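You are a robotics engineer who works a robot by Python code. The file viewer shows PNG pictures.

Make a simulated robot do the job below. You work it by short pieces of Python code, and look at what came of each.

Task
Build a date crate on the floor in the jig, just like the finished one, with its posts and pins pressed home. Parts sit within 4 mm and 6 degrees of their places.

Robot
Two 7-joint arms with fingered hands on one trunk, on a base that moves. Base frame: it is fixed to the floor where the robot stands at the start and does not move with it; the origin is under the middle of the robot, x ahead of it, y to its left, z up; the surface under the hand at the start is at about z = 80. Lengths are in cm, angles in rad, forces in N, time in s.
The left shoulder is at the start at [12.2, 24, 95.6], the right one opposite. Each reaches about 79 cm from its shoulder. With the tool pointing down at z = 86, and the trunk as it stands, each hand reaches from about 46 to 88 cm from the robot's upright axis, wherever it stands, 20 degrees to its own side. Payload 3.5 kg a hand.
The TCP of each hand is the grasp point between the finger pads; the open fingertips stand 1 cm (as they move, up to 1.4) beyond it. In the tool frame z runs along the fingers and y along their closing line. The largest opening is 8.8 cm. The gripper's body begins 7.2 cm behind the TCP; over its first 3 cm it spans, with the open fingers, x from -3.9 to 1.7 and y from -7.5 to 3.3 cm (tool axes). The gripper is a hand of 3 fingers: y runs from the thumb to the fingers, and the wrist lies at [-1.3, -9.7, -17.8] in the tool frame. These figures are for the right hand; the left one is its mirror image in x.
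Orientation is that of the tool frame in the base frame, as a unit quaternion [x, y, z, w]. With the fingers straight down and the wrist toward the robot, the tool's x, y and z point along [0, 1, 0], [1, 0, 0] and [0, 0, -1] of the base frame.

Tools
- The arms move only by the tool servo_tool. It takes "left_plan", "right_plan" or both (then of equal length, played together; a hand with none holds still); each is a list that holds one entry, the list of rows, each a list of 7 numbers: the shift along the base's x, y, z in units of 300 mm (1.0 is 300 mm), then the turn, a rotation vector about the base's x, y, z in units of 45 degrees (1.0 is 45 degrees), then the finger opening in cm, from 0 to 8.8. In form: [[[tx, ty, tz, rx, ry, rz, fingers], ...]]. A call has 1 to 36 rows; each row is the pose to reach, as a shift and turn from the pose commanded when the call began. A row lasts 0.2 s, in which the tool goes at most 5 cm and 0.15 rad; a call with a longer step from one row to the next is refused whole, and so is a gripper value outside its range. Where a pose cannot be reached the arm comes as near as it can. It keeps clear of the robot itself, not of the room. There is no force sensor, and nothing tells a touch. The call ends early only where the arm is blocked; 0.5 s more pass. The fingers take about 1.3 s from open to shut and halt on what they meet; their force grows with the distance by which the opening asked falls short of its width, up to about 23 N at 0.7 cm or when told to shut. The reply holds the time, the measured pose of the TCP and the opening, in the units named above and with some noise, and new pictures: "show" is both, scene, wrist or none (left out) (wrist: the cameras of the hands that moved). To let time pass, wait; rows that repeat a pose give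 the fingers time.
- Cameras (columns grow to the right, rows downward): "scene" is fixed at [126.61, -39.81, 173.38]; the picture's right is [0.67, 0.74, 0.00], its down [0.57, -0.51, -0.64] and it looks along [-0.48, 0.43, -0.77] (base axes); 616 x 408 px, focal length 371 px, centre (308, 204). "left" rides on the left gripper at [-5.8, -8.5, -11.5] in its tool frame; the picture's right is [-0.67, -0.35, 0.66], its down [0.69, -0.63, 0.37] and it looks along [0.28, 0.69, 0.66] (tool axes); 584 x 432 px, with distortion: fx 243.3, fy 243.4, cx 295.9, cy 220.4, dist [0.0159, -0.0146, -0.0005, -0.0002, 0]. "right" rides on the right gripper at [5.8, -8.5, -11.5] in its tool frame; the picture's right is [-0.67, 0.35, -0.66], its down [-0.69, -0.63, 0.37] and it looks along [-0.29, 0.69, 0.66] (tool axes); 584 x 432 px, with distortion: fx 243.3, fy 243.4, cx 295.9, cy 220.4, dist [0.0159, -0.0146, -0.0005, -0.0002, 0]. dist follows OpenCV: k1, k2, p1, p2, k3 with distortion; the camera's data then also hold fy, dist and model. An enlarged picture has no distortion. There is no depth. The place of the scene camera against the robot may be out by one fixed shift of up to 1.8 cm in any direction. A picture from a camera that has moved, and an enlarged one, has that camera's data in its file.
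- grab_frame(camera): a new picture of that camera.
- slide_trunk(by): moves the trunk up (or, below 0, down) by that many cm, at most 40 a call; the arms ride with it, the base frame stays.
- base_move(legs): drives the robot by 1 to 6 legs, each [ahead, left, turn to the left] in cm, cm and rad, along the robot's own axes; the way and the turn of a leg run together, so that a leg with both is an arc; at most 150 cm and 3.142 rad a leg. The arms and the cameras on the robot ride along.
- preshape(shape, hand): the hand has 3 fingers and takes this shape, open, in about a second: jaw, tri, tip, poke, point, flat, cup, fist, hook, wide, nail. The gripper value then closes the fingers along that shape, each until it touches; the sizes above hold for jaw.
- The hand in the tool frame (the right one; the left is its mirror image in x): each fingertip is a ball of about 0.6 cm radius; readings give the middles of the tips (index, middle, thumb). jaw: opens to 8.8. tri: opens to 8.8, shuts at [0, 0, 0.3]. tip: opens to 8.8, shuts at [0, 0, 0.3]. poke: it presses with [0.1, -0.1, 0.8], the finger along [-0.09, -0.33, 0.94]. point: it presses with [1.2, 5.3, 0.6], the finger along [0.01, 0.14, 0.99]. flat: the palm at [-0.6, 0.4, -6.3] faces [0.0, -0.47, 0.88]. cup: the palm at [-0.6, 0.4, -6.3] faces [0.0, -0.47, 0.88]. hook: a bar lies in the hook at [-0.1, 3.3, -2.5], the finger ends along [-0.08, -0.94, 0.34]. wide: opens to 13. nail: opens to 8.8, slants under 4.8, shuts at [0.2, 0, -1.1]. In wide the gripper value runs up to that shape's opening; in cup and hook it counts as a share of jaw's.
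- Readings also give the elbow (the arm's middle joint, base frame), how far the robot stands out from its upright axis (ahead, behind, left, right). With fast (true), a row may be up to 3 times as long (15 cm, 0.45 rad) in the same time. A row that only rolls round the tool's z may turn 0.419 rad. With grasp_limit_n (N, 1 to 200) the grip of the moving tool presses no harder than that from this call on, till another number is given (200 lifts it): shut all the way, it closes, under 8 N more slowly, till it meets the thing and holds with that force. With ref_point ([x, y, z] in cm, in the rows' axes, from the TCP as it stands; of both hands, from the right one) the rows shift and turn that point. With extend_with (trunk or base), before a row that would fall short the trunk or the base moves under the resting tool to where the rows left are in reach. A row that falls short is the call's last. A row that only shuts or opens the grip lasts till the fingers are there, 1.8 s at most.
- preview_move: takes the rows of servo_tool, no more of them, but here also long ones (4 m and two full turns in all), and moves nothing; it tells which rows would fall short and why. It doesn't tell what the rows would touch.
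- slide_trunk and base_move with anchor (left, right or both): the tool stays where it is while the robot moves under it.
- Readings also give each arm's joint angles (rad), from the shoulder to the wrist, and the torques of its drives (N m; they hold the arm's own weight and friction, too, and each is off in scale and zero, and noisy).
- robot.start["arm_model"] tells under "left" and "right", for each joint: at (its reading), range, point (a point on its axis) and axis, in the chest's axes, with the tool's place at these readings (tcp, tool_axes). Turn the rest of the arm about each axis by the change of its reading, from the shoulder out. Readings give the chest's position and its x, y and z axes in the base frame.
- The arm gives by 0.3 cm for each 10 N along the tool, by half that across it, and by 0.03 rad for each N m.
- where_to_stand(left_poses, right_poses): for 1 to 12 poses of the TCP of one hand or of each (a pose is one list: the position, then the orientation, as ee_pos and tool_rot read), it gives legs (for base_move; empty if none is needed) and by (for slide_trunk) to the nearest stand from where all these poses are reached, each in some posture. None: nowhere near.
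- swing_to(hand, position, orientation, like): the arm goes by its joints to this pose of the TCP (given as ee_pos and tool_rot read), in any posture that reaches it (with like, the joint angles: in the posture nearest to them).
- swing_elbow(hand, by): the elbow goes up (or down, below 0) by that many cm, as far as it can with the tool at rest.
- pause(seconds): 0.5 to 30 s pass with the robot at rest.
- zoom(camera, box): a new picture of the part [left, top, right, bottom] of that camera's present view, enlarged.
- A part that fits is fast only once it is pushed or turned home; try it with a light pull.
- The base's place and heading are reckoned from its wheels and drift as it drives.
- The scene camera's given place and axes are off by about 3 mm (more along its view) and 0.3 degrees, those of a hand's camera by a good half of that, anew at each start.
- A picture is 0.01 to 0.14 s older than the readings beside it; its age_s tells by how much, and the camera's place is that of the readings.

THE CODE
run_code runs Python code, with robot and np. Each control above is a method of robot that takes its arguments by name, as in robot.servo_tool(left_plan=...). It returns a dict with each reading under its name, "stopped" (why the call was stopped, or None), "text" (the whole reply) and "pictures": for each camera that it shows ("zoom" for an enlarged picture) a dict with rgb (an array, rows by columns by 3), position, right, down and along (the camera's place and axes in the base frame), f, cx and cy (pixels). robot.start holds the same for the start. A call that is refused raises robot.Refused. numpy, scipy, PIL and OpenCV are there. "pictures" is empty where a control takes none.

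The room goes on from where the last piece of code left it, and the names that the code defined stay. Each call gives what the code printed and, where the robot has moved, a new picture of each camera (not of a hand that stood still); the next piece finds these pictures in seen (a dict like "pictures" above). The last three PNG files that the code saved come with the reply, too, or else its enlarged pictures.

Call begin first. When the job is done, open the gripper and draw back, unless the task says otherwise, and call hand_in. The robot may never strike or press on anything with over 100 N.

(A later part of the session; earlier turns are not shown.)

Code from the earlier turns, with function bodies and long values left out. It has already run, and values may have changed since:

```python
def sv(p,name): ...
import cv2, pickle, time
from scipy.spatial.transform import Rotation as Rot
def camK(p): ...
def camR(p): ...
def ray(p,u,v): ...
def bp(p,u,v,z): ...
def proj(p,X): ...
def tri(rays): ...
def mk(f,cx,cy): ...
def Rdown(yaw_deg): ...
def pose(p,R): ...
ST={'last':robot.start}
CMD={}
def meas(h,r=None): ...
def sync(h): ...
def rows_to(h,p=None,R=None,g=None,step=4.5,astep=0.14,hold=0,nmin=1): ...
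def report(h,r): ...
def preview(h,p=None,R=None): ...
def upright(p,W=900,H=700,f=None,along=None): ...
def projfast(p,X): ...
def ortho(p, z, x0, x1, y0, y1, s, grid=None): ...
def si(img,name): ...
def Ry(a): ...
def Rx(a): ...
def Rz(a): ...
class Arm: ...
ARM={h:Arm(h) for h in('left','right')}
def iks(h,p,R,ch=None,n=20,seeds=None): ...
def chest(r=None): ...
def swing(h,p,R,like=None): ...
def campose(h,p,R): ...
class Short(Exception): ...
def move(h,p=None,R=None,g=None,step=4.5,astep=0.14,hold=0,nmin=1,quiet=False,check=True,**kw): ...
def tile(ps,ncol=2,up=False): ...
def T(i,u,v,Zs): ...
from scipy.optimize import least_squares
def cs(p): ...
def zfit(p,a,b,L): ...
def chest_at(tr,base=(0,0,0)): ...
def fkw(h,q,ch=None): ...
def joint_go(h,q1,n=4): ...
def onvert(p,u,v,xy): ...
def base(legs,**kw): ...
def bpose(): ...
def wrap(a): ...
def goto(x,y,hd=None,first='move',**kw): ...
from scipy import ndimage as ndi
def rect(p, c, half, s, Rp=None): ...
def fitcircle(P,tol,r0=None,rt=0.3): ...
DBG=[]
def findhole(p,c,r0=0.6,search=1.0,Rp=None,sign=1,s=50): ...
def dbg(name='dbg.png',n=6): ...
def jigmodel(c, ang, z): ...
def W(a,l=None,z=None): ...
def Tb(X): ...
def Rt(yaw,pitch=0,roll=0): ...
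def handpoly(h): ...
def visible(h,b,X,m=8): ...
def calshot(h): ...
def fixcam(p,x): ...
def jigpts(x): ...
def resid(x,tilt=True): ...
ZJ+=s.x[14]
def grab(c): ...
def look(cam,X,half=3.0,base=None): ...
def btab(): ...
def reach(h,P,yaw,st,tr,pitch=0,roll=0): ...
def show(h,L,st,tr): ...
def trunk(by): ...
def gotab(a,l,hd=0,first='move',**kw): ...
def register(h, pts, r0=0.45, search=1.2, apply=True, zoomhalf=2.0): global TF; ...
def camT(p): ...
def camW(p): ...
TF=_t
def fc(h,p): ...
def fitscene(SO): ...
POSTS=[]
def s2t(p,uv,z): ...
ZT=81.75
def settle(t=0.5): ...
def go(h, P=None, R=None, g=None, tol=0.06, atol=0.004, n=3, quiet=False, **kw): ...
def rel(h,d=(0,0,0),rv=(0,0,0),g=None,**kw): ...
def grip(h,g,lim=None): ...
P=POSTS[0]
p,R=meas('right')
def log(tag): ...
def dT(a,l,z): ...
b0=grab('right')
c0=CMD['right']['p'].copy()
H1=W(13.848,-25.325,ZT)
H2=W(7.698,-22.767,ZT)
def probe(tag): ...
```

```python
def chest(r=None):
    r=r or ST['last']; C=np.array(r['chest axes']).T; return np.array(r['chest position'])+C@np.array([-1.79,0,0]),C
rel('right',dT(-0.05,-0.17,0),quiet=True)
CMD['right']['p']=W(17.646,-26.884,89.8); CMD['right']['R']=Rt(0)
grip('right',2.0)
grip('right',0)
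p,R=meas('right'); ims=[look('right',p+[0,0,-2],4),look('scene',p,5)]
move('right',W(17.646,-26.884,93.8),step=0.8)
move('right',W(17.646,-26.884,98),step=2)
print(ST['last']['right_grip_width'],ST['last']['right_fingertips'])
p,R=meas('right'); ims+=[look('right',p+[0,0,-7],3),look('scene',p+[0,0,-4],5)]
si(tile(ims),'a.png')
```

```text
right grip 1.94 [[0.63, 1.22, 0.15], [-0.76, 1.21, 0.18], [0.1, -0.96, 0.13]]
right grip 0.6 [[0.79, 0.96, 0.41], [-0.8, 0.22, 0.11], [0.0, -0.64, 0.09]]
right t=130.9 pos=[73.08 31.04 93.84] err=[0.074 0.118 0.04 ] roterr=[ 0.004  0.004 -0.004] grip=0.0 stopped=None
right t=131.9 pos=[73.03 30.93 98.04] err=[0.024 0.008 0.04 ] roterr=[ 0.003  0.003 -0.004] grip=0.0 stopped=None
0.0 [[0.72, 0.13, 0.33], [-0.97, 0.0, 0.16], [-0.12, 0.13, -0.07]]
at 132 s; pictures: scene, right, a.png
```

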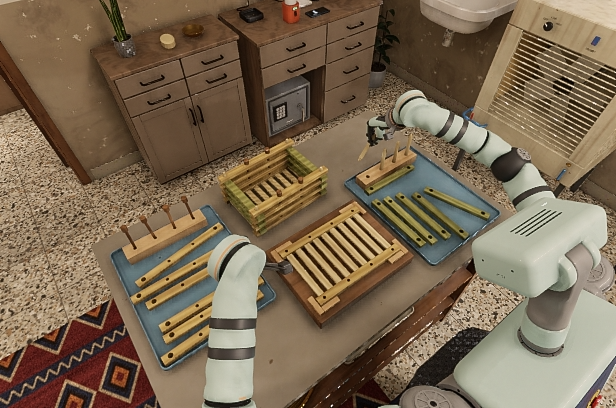

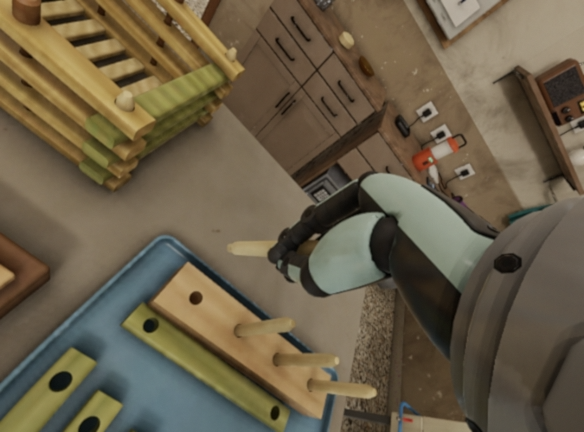

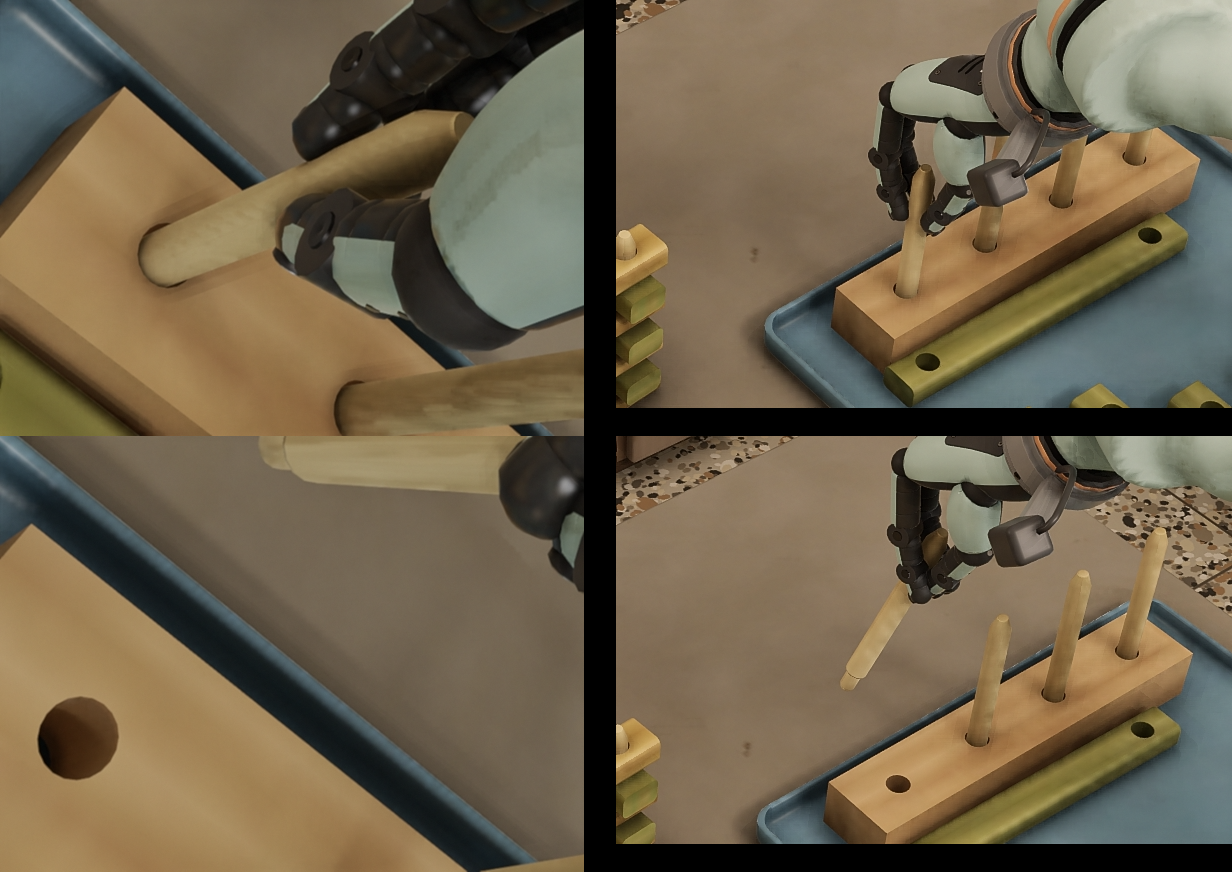

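```python
r=settle(1.0); print(r['right_fingertips'],r['right_grip_width'])
p,R=meas('right')
A=[look('right',p+[-1.5,0,-2],4),look('scene',p+[-2,0,-3],4)]
si(tile(A),'a.png')
```

```text
[[0.72, 0.13, 0.33], [-0.97, 0.0, 0.16], [-0.12, 0.13, -0.07]] 0.0
at 133 s; pictures: scene, a.png
```

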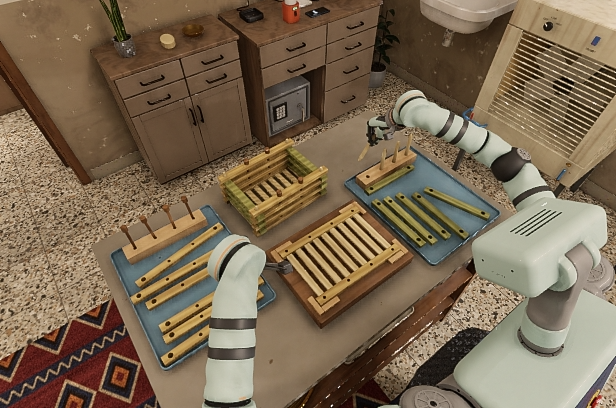

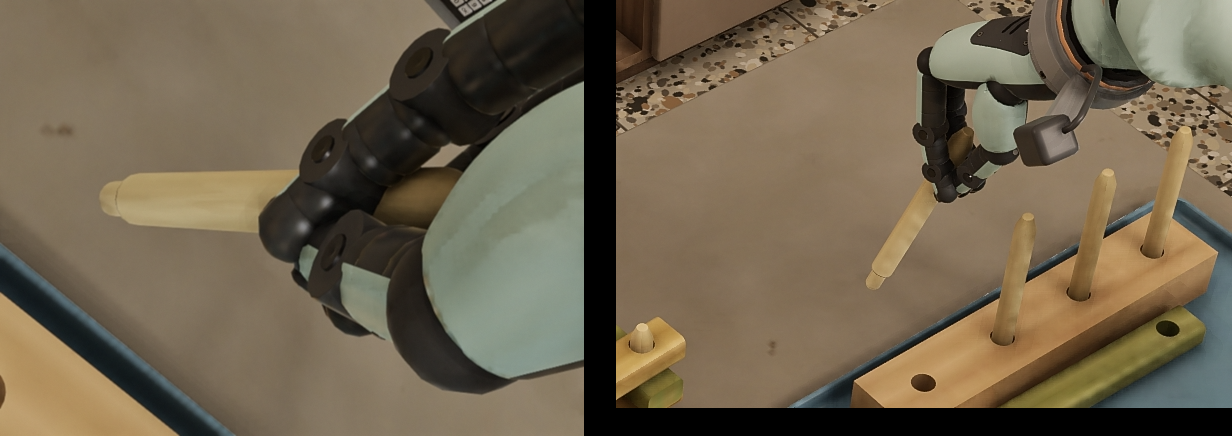

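```python
sync('left')
move('left',W(0,8,103),Rt(-35))
p,R=meas('right')
A=[look('right',p+[-1.5,0,-2],4),look('scene',p+[-2,0,-3],4),look('left',p+[-2,0,-3],4)]
si(tile(A,3),'a.png')
```

```text
left t=134.5 pos=[ 88.74  -4.97 102.93] err=[-0.039 -0.122 -0.07 ] roterr=[0.002 0.001 0.004] grip=8.79 stopped=None
at 135 s; pictures: scene, left, a.png
```

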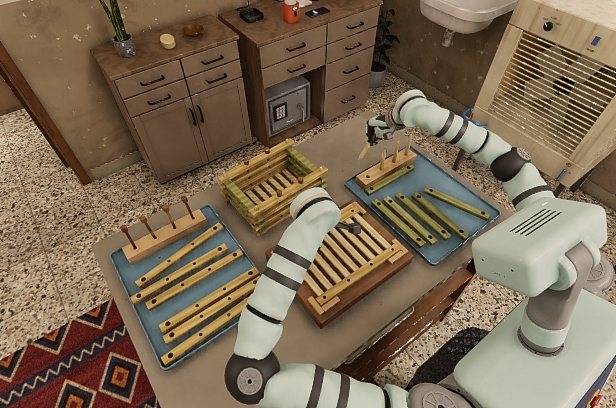

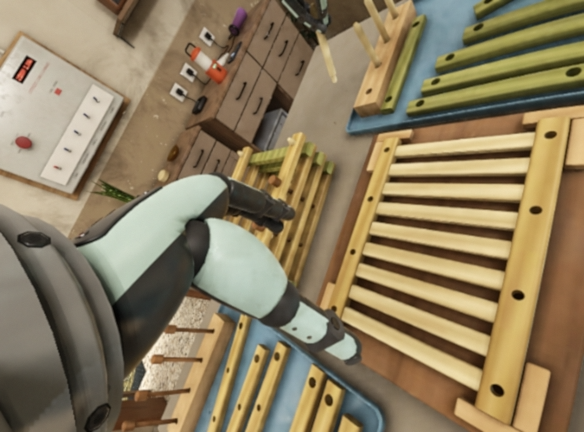

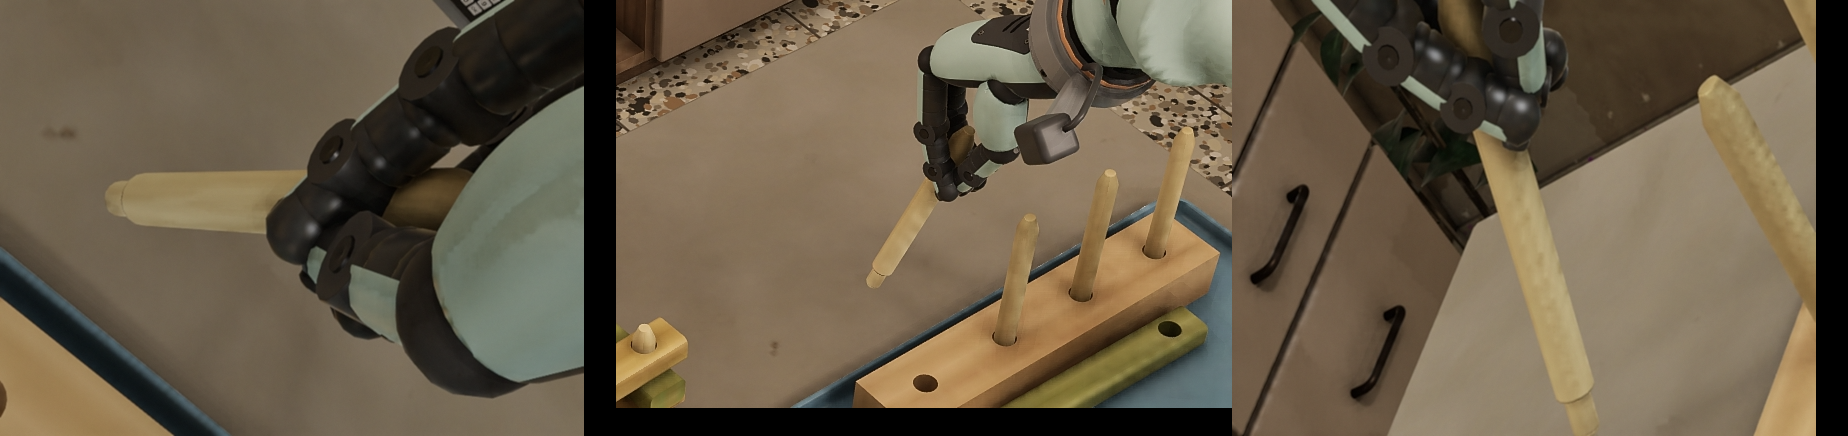

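```python
def unit(v): return np.array(v,float)/np.linalg.norm(v)
def axis_from(views):
    N=[np.cross(ray(p,*a)[1],ray(p,*b)[1]) for p,a,b in views]; N=np.array([unit(n) for n in N])
    d=np.linalg.svd(N)[2][-1]; return d*np.sign(d[2])
SHP,e=tri([ray(A[0],134,199),ray(A[1],264,270),ray(A[2],345,391)]); print(Tb(SHP),e)
d=axis_from([(A[0],(134,199),(270,201)),(A[1],(264,270),(312,195)),(A[2],(345,391),(271,145))])
p,R=meas('right'); print('axis',d,'in tool',R.inv().apply(d),'shoulder in tool',R.inv().apply(SHP-p))
z=look('left',SHP,2)
v=unit(SHP-z['position']); n=unit(np.cross(d,v)); print('angle',np.degrees(np.arccos(abs(v@d))))
img,g=rect(z,SHP,2.5,150,np.array([n,-d,np.cross(n,-d)]).T)
for k in np.arange(-2.5,2.6,0.5):
    i=int(round((k+2.5)*150)); cv2.line(img,(i,0),(i,750),(255,0,0),1); cv2.line(img,(0,i),(750,i),(255,0,0),1)
si(img,'a.png')
```

```text
[ 20.765 -25.473  90.359] [0.06394927799125895, 0.1386385605228167, 0.15456832184831115]
axis [0.278 0.121 0.953] in tool [-0.141 -0.266 -0.954] shoulder in tool [1.446 2.966 7.628]
angle 59.227603816847996
at 135 s; pictures: a.png
```

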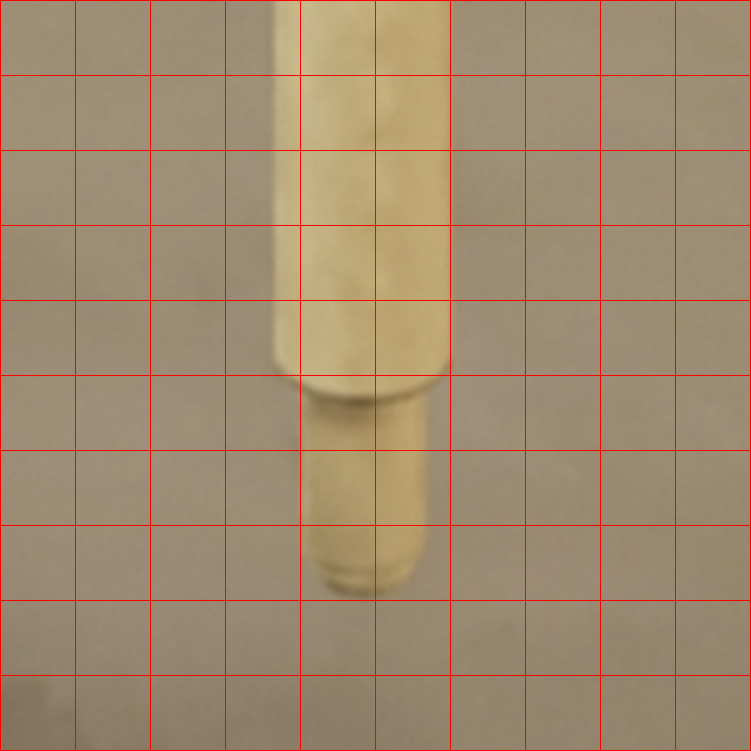

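```python
POST=dict(cyl=[(1.7,6.5,0.595),(0.5,0.9,0.40)],end=[(0,0.28),(0.3,0.40),(0.8,0.40)])
def basis(d):
    a=unit(np.cross(d,[1,0,0.] if abs(d[0])<0.9 else [0,1,0.])); return a,np.cross(d,a)
def rodpts(p,E,d,M):
    # model silhouette points (3D) and outward normals (3D)
    o=np.array(p['position']); P=[];N=[];Wt=[]
    for s0,s1,r in M['cyl']:
        for s in np.linspace(s0,s1,max(3,int((s1-s0)*5))):
            c=E+d*s; v=o-c; v-=(v@d)*d; D=np.linalg.norm(v); v/=D; n=np.cross(d,v)
            for sg in(1,-1):
                m=sg*n*np.sqrt(1-(r/D)**2)+v*r/D; P.append(c+r*m);N.append(m);Wt.append(1.)
    if M.get('end'):
        v=unit(E-o); n=unit(np.cross(d,v)); w=np.cross(v,n); w*=-np.sign(w@d)*M.get('sgn',1)
        for a in np.radians(np.linspace(-60,60,9)):
            m=w*np.cos(a)+n*np.sin(a); mp=m-(m@d)*d; mp=mp/max(np.linalg.norm(mp),1e-6)
            c=[E+d*s+r*mp for s,r in M['end']]; P.append(max(c,key=lambda x:x@m));N.append(m);Wt.append(1.5)
    return np.array(P),np.array(N),np.array(Wt)
def lab(p):
    if '_lab' not in p: p['_lab']=cv2.GaussianBlur(cv2.cvtColor(p['rgb'].astype(np.float32)/255,cv2.COLOR_RGB2Lab),(0,0),0.8)
    return p['_lab']
def edges(p,P,N,rng_):
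    t=np.linspace(-rng_,rng_,41); L=lab(p); H,Wd=L.shape[:2]
    uv=projfast(p,(P[:,None]+N[:,None]*t[None,:,None]).reshape(-1,3)).reshape(len(P),len(t),2)
    ok=((uv[...,0]>1)&(uv[...,0]<Wd-2)&(uv[...,1]>1)&(uv[...,1]<H-2)).all(1)
    S=cv2.remap(L,uv[...,0].astype(np.float32),uv[...,1].astype(np.float32),cv2.INTER_LINEAR)
    sig=max(0.02/(t[1]-t[0]),1)
    G=np.linalg.norm(ndi.gaussian_filter1d(S,sig,axis=1,order=1,mode='nearest')*[1,1.5,1.5],axis=2)/(t[1]-t[0])
    k=(G*np.exp(-0.5*(t/rng_/0.9)**2)).argmax(1); ok&=(k>0)&(k<40)&(G[np.arange(len(P)),k]>25)
    return uv[np.arange(len(P)),k],ok
def fitrod(views,E,d,M,ranges=(0.35,0.2,0.1,0.08),fixd=False,draw=True,prior=0.002):
    E=np.array(E,float);d=unit(d)
    for rg in ranges:
        data=[]
        for p in views:
            P,N,Wt=rodpts(p,E,d,M); uv,ok=edges(p,P,N,rg)
            rays=np.array([ray(p,*x)[1] for x in uv]); data.append((p,rays,ok,uv))
        a,b=basis(d)
        def res(x):
            E2=E+x[:3]; d2=d if fixd else unit(d+a*x[3]+b*x[4]); out=[]
            for p,rays,ok,_ in data:
                P,N,Wt=rodpts(p,E2,d2,M); v=P-p['position']; Q=p['position']+rays*(v*rays).sum(1)[:,None]
                out.append((((Q-P)*N).sum(1)*Wt)[ok])
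            return np.r_[np.concatenate(out),x*prior*10]
        s=least_squares(res,np.zeros(5),loss='soft_l1',f_scale=0.02); E=E+s.x[:3]
        if not fixd: d=unit(d+a*s.x[3]+b*s.x[4])
    ims=[]
    for p,rays,ok,uv in data:
        im=p['rgb'].copy(); P,N,_=rodpts(p,E,d,M)
        for q in projfast(p,P): cv2.circle(im,(int(q[0]*8),int(q[1]*8)),10,(255,0,255),-1,cv2.LINE_AA,3)
        for q in uv[ok]: cv2.circle(im,(int(q[0]*8),int(q[1]*8)),6,(0,255,255),-1,cv2.LINE_AA,3)
        ims.append(im)
    return dict(E=E,d=d,med=np.median(np.abs(s.fun[:-5])),n=[int(x[2].sum()) for x in data],ims=ims)
V=[look(c,SHP+d*2,4) for c in('right','scene','left')]
F=fitrod(V,SHP-d*1.45,d,POST); print(Tb(F['E']),F['d'],F['med'],F['n'])
si(tile(F['ims'],3),'a.png')
F2=fitrod([V[0],V[2]],F['E'],F['d'],POST); print(Tb(F2['E']),F2['d'],F2['med'],F2['n'])
F3=fitrod([V[1],V[2]],F['E'],F['d'],POST); print(Tb(F3['E']),F3['d'],F3['med'],F3['n'])
```

```text
[ 21.269 -25.39   89.024] [0.281 0.114 0.953] 0.0192666521794117 [63, 63, 62]
[ 21.262 -25.469  89.086] [ 0.369 -0.014  0.929] 0.03086302680276214 [62, 63]
[ 21.211 -25.409  88.944] [0.156 0.335 0.929] 0.012154659127805237 [63, 63]
at 135 s; pictures: a.png
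```

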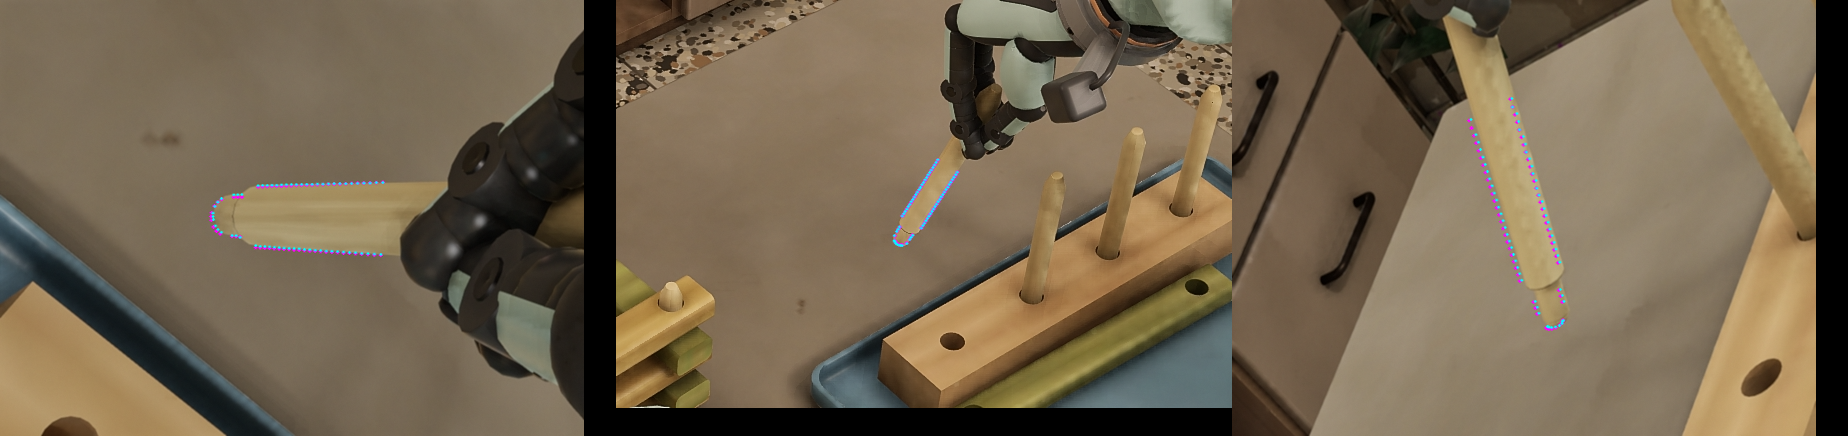

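```python
def align(a,b):
    a=unit(a);b=unit(b);v=np.cross(a,b);s=np.linalg.norm(v)
    return Rot.from_rotvec(v/s*np.arctan2(s,a@b)) if s>1e-9 else Rot.identity()
UP=np.array([0,0,1.])
c=CMD['right']; Et=c['R'].inv().apply(F['E']-c['p']); dt=c['R'].inv().apply(F['d']); print(Et,dt)
def rodpose(Et,dt,Eworld,yaw):
    R0=Rt(yaw); R=align(R0.apply(dt),UP)*R0
    return np.array(Eworld)-R.apply(Et),R
move('left',W(-3,14,98),Rt(-72),g=1.0)
move('right',W(15,-26,105),step=2.5)
P,R=rodpose(Et,dt,W(-8.5,-12,93),30); move('right',P,R,step=2.5,astep=0.08)
P,R=rodpose(Et,dt,W(-8.5,-12,88),30); move('right',P,R,step=2)
print(ST['last']['right_fingertips'],ST['last']['right_joint angles'])
E0=W(-8.5,-12,88)
V=[look(c,E0+[0,0,2.5],4) for c in('right','left','scene')]
F=fitrod(V[:2],E0,UP,POST,ranges=(0.6,0.4,0.2,0.1,0.08)); print(Tb(F['E']),F['d'],F['med'],F['n'])
si(tile(F['ims']+[V[2]],3),'a.png')
```

```text
[1.494 3.623 8.976] [-0.129 -0.275 -0.953]
left t=136.2 pos=[ 91.27 -11.04  97.92] err=[-0.186 -0.041 -0.08 ] roterr=[0.002 0.002 0.004] grip=1.01 stopped=None
right t=137.4 pos=[ 75.75  29.95 104.91] err=[ 0.149  0.051 -0.09 ] roterr=[ 0.004  0.004 -0.004] grip=0.0 stopped=None
right t=140.3 pos=[ 99.16  15.32 102.55] err=[ 0.07  -0.031 -0.19 ] roterr=[ 0.001  0.005 -0.002] grip=0.0 stopped=None
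right t=142.0 pos=[99.02 15.54 97.6 ] err=[-0.07   0.189 -0.14 ] roterr=[ 0.     0.003 -0.001] grip=0.0 stopped=None
[[0.8, 0.05, 0.28], [-0.67, 0.01, 0.3], [0.22, 0.34, -0.1]] [2.1, 1.014, -1.15, 2.032, 2.276, -1.972, 1.59]
[ -8.671 -12.752  86.929] [-0.136 -0.06   0.989] 0.02747444584340662 [34, 34]
at 142 s; pictures: scene, right, left, a.png
```

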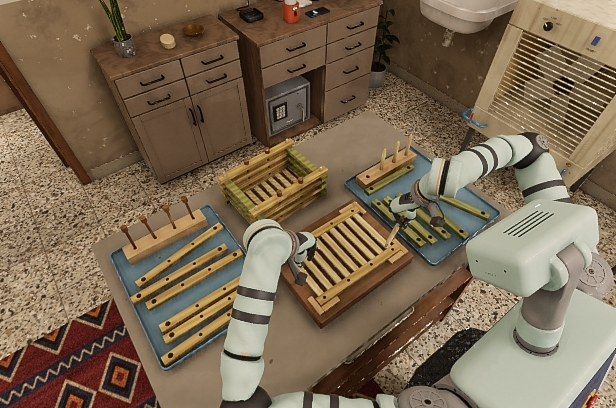

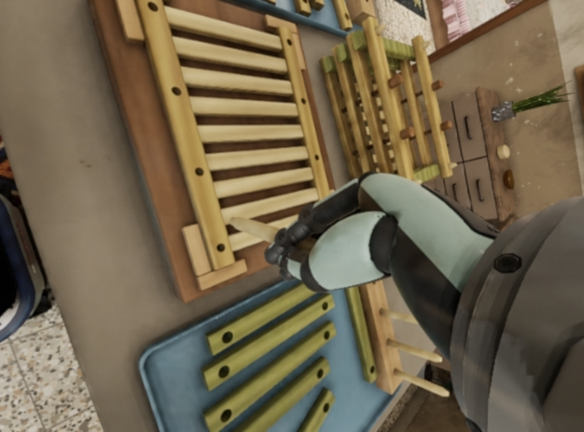

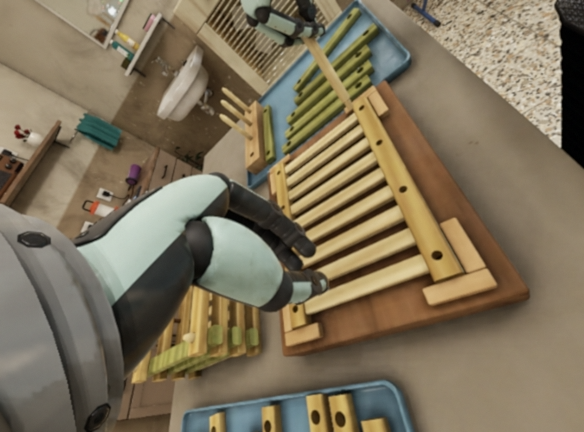

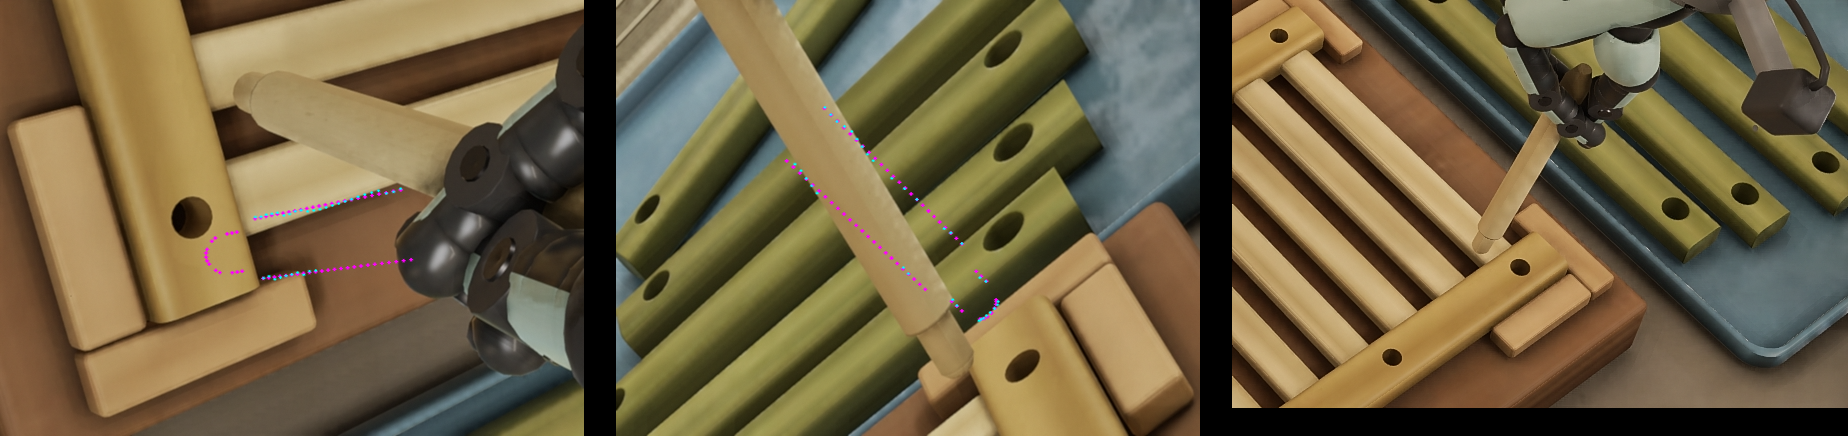

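```python
E0,e=tri([ray(V[0],243,92),ray(V[1],341,364),ray(V[2],249,247)]); print(Tb(E0),e)
d=axis_from([(V[0],(262,98),(450,160)),(V[1],(310,316),(124,20)),(V[2],(257,229),(313,135))]); print(d)
V=[look(c,E0+d*2.5,4) for c in('right','left','scene')]
F=fitrod(V,E0,d,POST,ranges=(0.2,0.1,0.08)); print(Tb(F['E']),F['d'],F['med'],F['n'])
c=CMD['right']; Et=c['R'].inv().apply(F['E']-c['p']); dt=c['R'].inv().apply(F['d']); print(Et,dt)
for s_ in(8,9,10,11,12): print(Et+dt*s_)
si(tile(F['ims'],3),'a.png')
p,R=meas('right'); si(tile([look('left',p+[0,0,1],4),look('scene',p+[0,0,1],4)]),'b.png')
```

```text
[-7.788 -9.571 88.378] [0.026618322760743378, 0.016125489470909877, 0.02319066817568106]
[0.069 0.205 0.976]
[-7.725 -9.522 88.225] [0.08  0.2   0.977] 0.02593201031533736 [63, 63, 63]
[3.174 5.365 8.01 ] [-0.264 -0.421 -0.868]
[1.065 1.994 1.068]
[0.801 1.572 0.201]
[ 0.537  1.151 -0.667]
[ 0.274  0.73  -1.535]
[ 0.01   0.308 -2.402]
at 142 s; pictures: a.png, b.png
```

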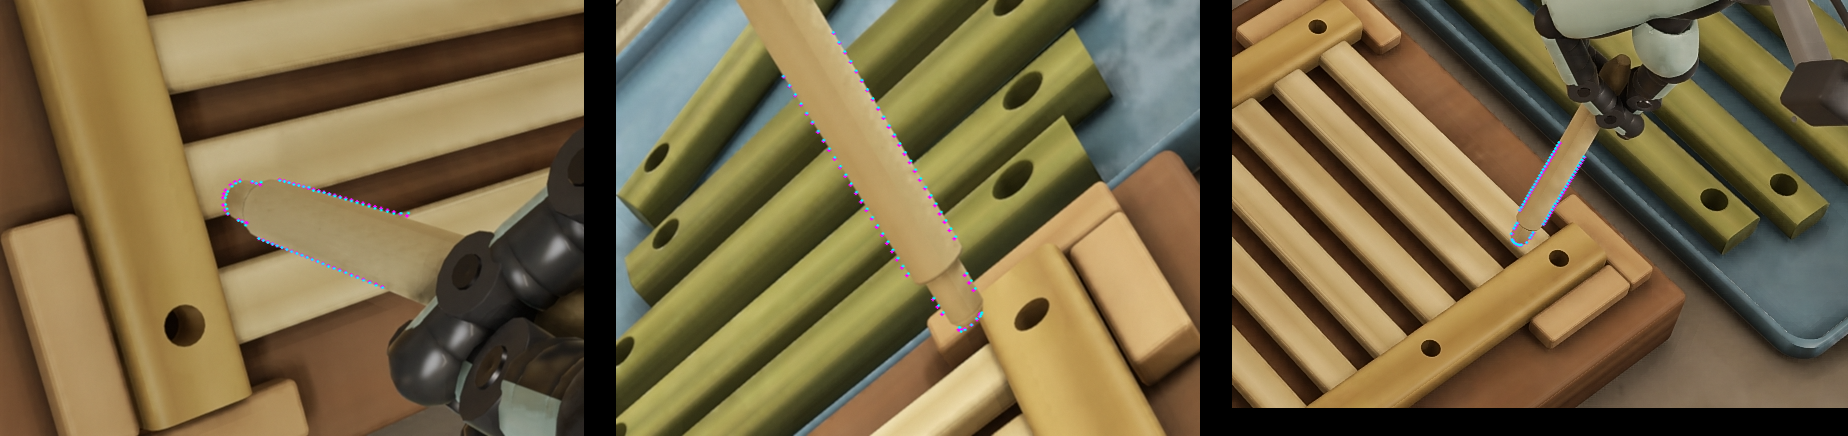

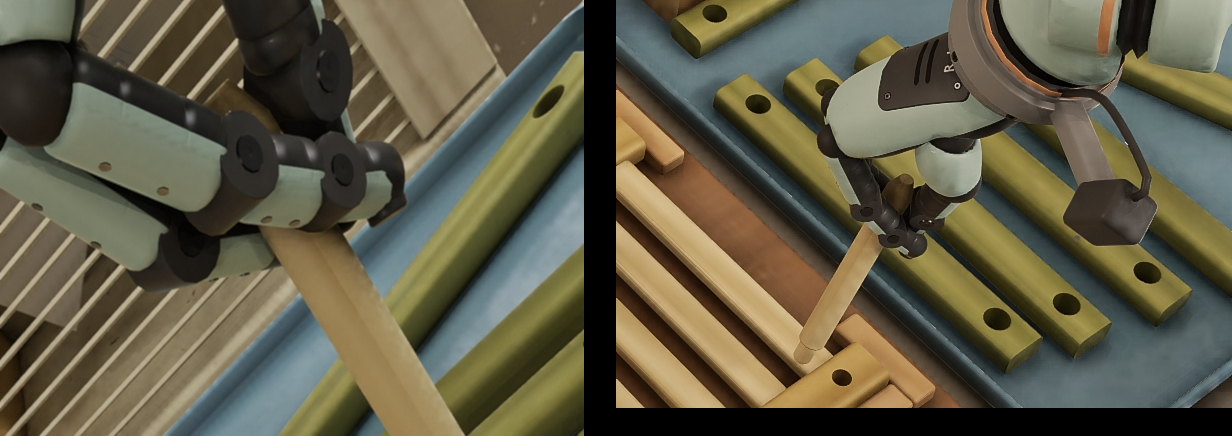

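```python
def rodfix(h,F,Etarget,tilt=True,**kw):
    # turn about the rod's end so that it stands upright, and bring the end to Etarget
    c=CMD[h]; Q=align(F['d'],UP) if tilt else Rot.identity()
    return move(h,np.array(Etarget)+Q.apply(c['p']-F['E']),Q*c['R'],**kw)
def shifted(p,f,X):
    # move the camera so that the sighted hole f lies at X
    o,dd=f['ray']; e=(np.array(X)-o); e-= (e@dd)*dd
    return dict(p,position=np.array(p['position'])+e)
def rodview(cams,hole,E0,d0,M=POST,r0=0.455,ranges=(0.3,0.2,0.1,0.08),up=2.3,half=4,**kw):
    V=[]
    for c in cams:
        z=look(c,E0+d0*up-[0,0,0.3*(E0[2]-hole[2])],half)
        if r0:
            f=findhole(z,hole,r0,0.5); print(c,'hole off',Tb(f['X'])-Tb(hole),round(f['r'],3),f['q'])
            if f['q']>0.6 and abs(f['r']/r0-1)<0.1: z=shifted(z,f,hole)
        V.append(z)
    DBG.clear()
    F=fitrod(V,E0,d0,M,ranges=ranges,**kw); print('end-hole',Tb(F['E'])-Tb(hole),'axis',Rz(-TF[2]).apply(F['d']),round(F['med'],3),F['n'])
    si(tile(F['ims'],3),'a.png'); return F
HOLE=W(-8.5,-12,ZJ)
rodfix('right',F,HOLE+[0,0,2],step=1,astep=0.05)
settle(1); print(ST['last']['right_fingertips'],ST['last']['right_joint angles'])
F=rodview(('right','left','scene'),HOLE,HOLE+[0,0,2],UP)
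```

```text
right t=143.7 pos=[99.33 16.03 97.4 ] err=[ 0.126  0.223 -0.033] roterr=[-0.001  0.006 -0.001] grip=0.0 stopped=None
[[0.8, 0.05, 0.28], [-0.67, 0.01, 0.3], [0.22, 0.34, -0.1]] [2.224, 0.92, -1.304, 1.929, 2.433, -2.122, 1.613]
right hole off [-0.024 -0.091  0.   ] 0.461 1.0
left hole off [-0.091 -0.14   0.   ] 0.458 1.0
scene hole off [0.001 0.002 0.   ] 0.458 1.0
end-hole [0.023 0.014 1.923] axis [ 0.007 -0.013  1.   ] 0.008 [63, 63, 63]
at 145 s; pictures: scene, right, a.png
```

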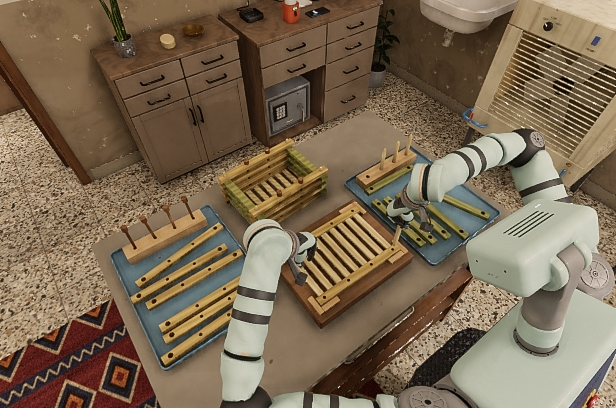

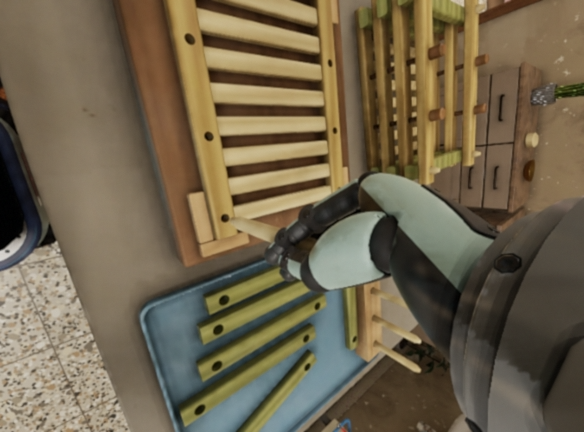

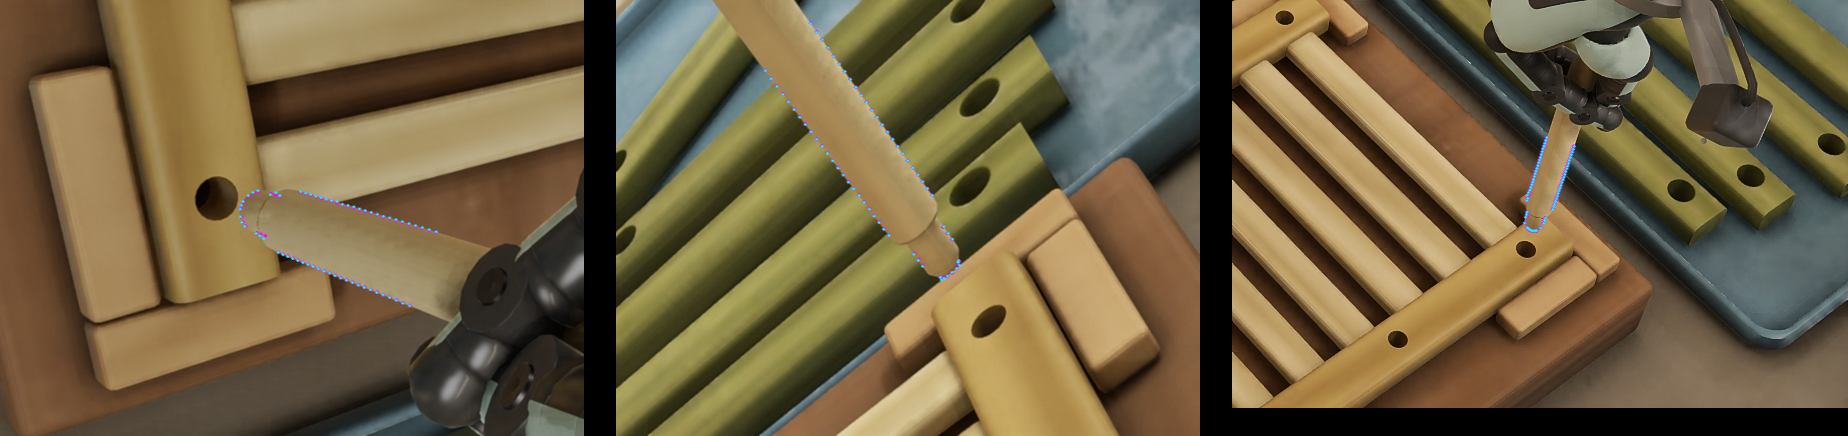

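```python
rodfix('right',F,HOLE+[0,0,0.6],step=0.5)
rel('right',(0,0,-1.3),step=0.25)
print(ST['last']['right_fingertips'],ST['last']['right_joint torques'])
BODY=dict(cyl=[(1.7,6.5,0.595)])
def peek(cams,X,half=3,name='a.png'):
    V=[look(c,X,half) for c in cams]; si(tile(V,3),name); return V
V=peek(('right','left','scene'),HOLE+[0,0,1])
```

```text
right t=145.7 pos=[99.35 15.81 96.24] err=[0.062 0.126 0.121] roterr=[-0.002  0.001  0.   ] grip=0.0 stopped=None
right t=147.2 pos=[99.4  15.76 94.79] err=[ 0.112  0.076 -0.029] roterr=[-0.002  0.001  0.   ] grip=0.0 stopped=None
[[0.8, 0.05, 0.28], [-0.67, 0.01, 0.3], [0.22, 0.34, -0.1]] [12.06, 2.4, 5.01, -1.51, -0.17, -0.06, 0.18]
at 147 s; pictures: scene, right, a.png
```

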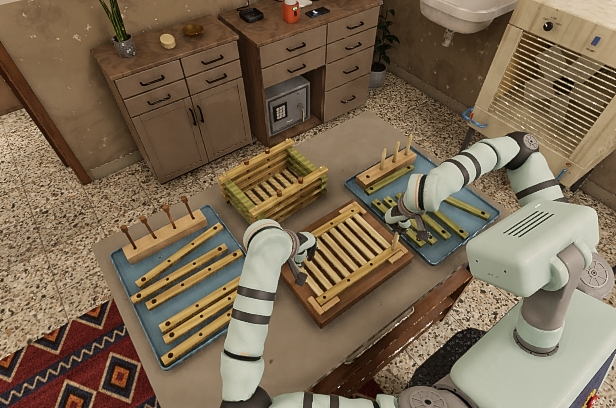

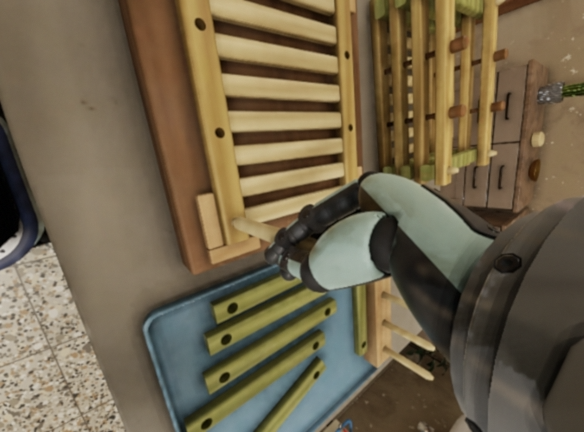

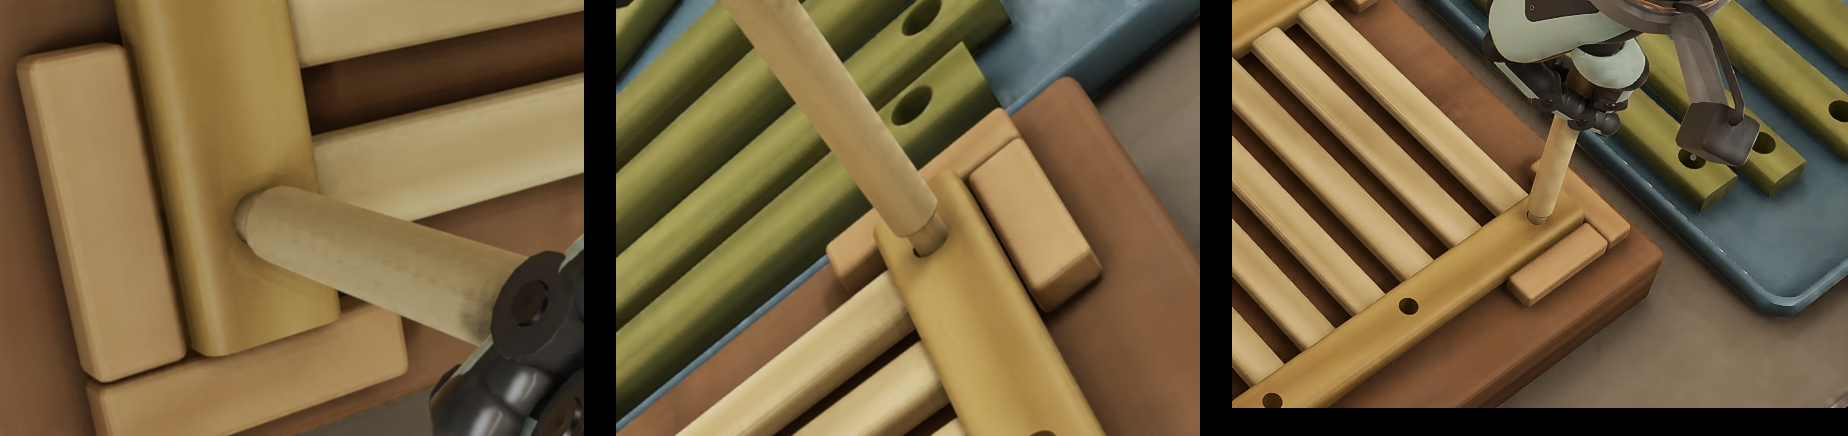

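```python
def force(h,tau0,r=None):
    r=r or ST['last']; c,C=chest(r); p,Rm,P,Ax=ARM[h].fk(r[h+'_joint angles'],True)
    J=np.cross(Ax,p-P)/100; dtau=np.array(r[h+'_joint torques'])-tau0
    return Rz(-TF[2]).apply(-C@np.linalg.lstsq(J,dtau,rcond=None)[0])
tau0=np.array(ST['last']['right_joint torques']); ims=[]
bl=grab('left')
for k in range(3):
    rel('right',(0,0,-0.45),step=0.2,quiet=True); print(CMD['right']['p'][2],ST['last']['right_ee_pos'],force('right',tau0),ST['last']['right_fingertips'])
    ims.append(look('left',HOLE+[0,0,1],2,bl))
ims+=[look(c,meas('right')[0],4) for c in('right','left')]
si(tile(ims,3),'a.png')
```

```text
94.36916618533802 [99.26, 15.83, 94.46] [-0.573  0.122 -0.154] [[0.8, 0.05, 0.28], [-0.67, 0.01, 0.3], [0.22, 0.34, -0.1]]
93.91916618533801 [99.51, 15.7, 94.05] [-0.256  0.148  2.562] [[0.8, 0.05, 0.28], [-0.67, 0.01, 0.3], [0.22, 0.34, -0.1]]
93.46916618533801 [99.33, 15.73, 93.8] [ 1.371 -2.179  8.452] [[0.77, -0.21, 0.2], [-0.73, -0.34, 0.19], [0.15, 0.4, -0.09]]
at 150 s; pictures: scene, right, a.png
```

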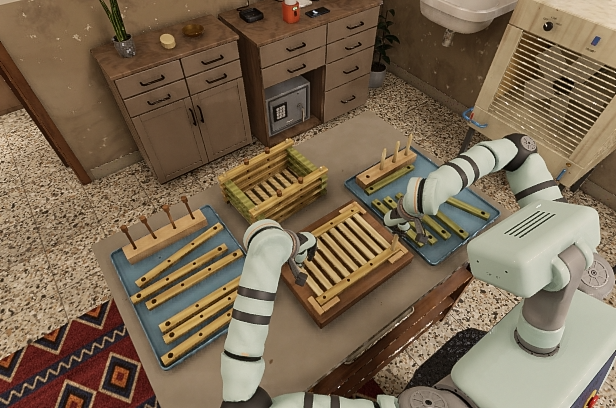

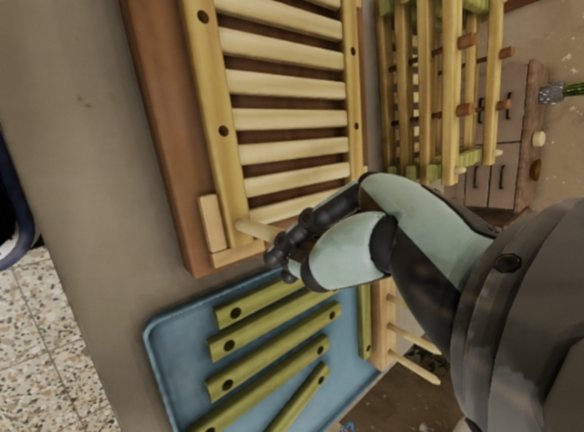

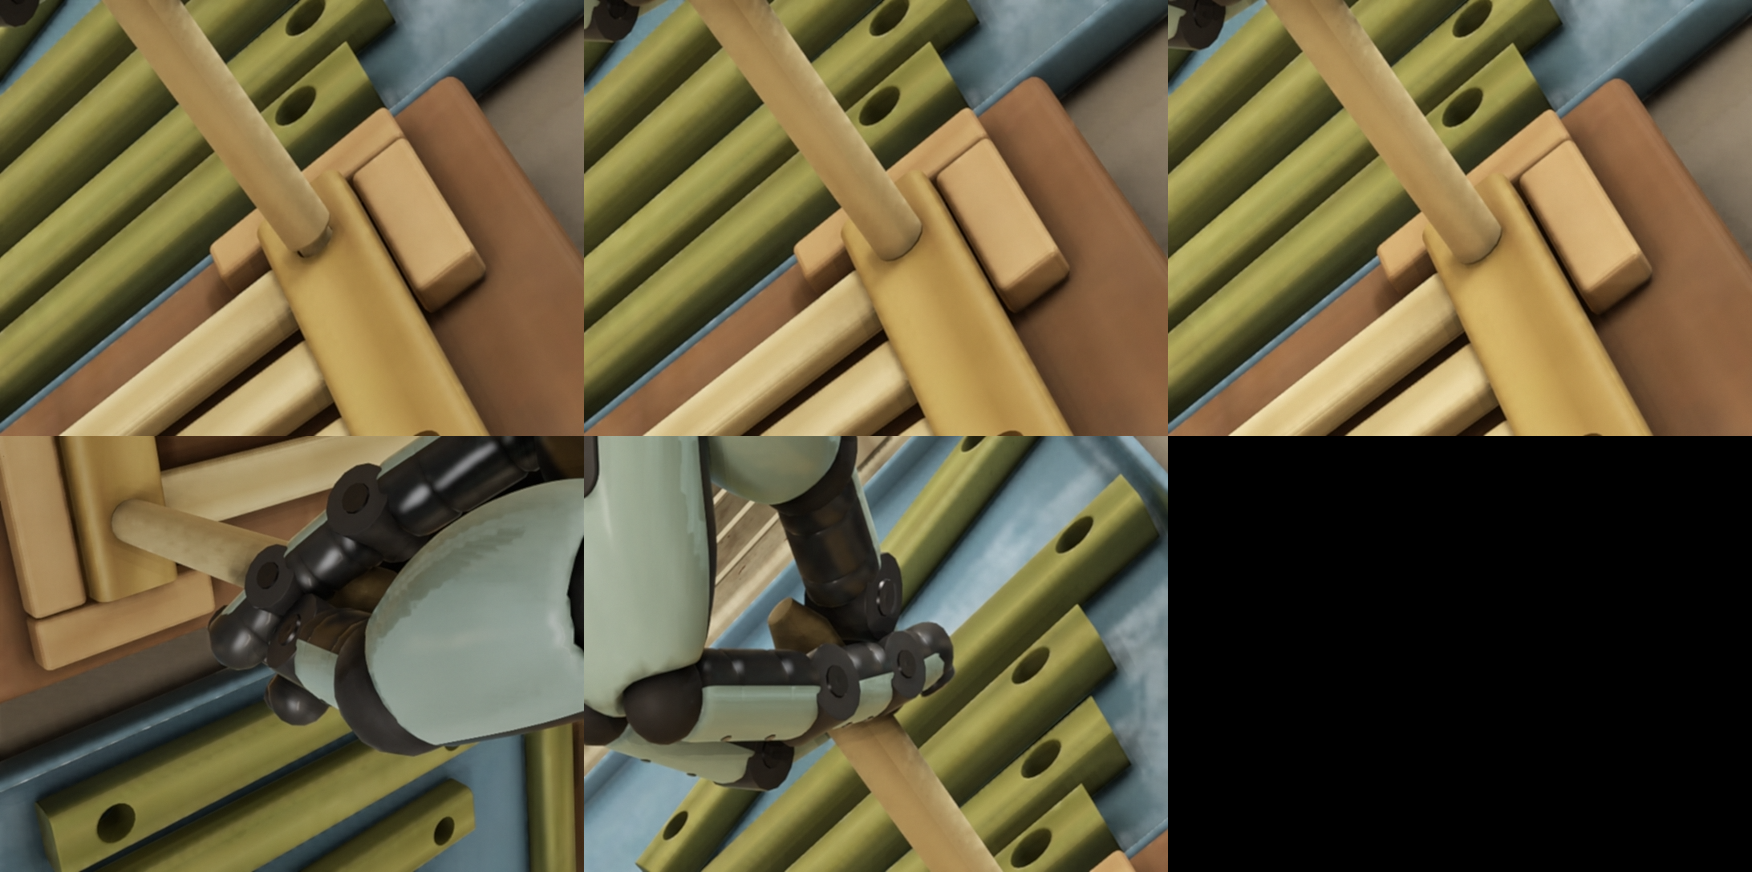

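```python
ims=[]
for k in range(4):
    rel('right',(0,0,-0.25),step=0.15,quiet=True); Fo=force('right',tau0); print(CMD['right']['p'][2],ST['last']['right_ee_pos'],Fo,ST['last']['right_fingertips'])
    if Fo[2]>18 or np.hypot(*Fo[:2])>6: break
ims=[look('left',HOLE+[0,0,1],2),look('left',meas('right')[0],4),look('scene',HOLE+[0,0,5],6)]
si(tile(ims,3),'a.png')
```

```text
93.21916618533801 [99.43, 15.76, 93.61] [ 1.915 -2.735 10.477] [[0.52, -0.55, 0.03], [-0.77, -0.57, 0.01], [0.14, 0.51, -0.25]]
92.96916618533801 [99.27, 15.74, 93.48] [ 4.544  0.336 12.985] [[0.52, -0.55, 0.03], [-0.7, -0.53, -0.13], [0.14, 0.51, -0.25]]
92.71916618533801 [99.39, 15.79, 93.35] [ 5.36  -1.274 16.22 ] [[0.52, -0.67, -0.13], [-0.7, -0.53, -0.13], [0.14, 0.51, -0.25]]
92.46916618533801 [99.31, 15.72, 93.18] [ 4.785 -1.106 16.802] [[0.52, -0.78, -0.17], [-0.71, -0.65, -0.15], [-0.01, 0.61, -0.19]]
at 153 s; pictures: scene, right, a.png
```

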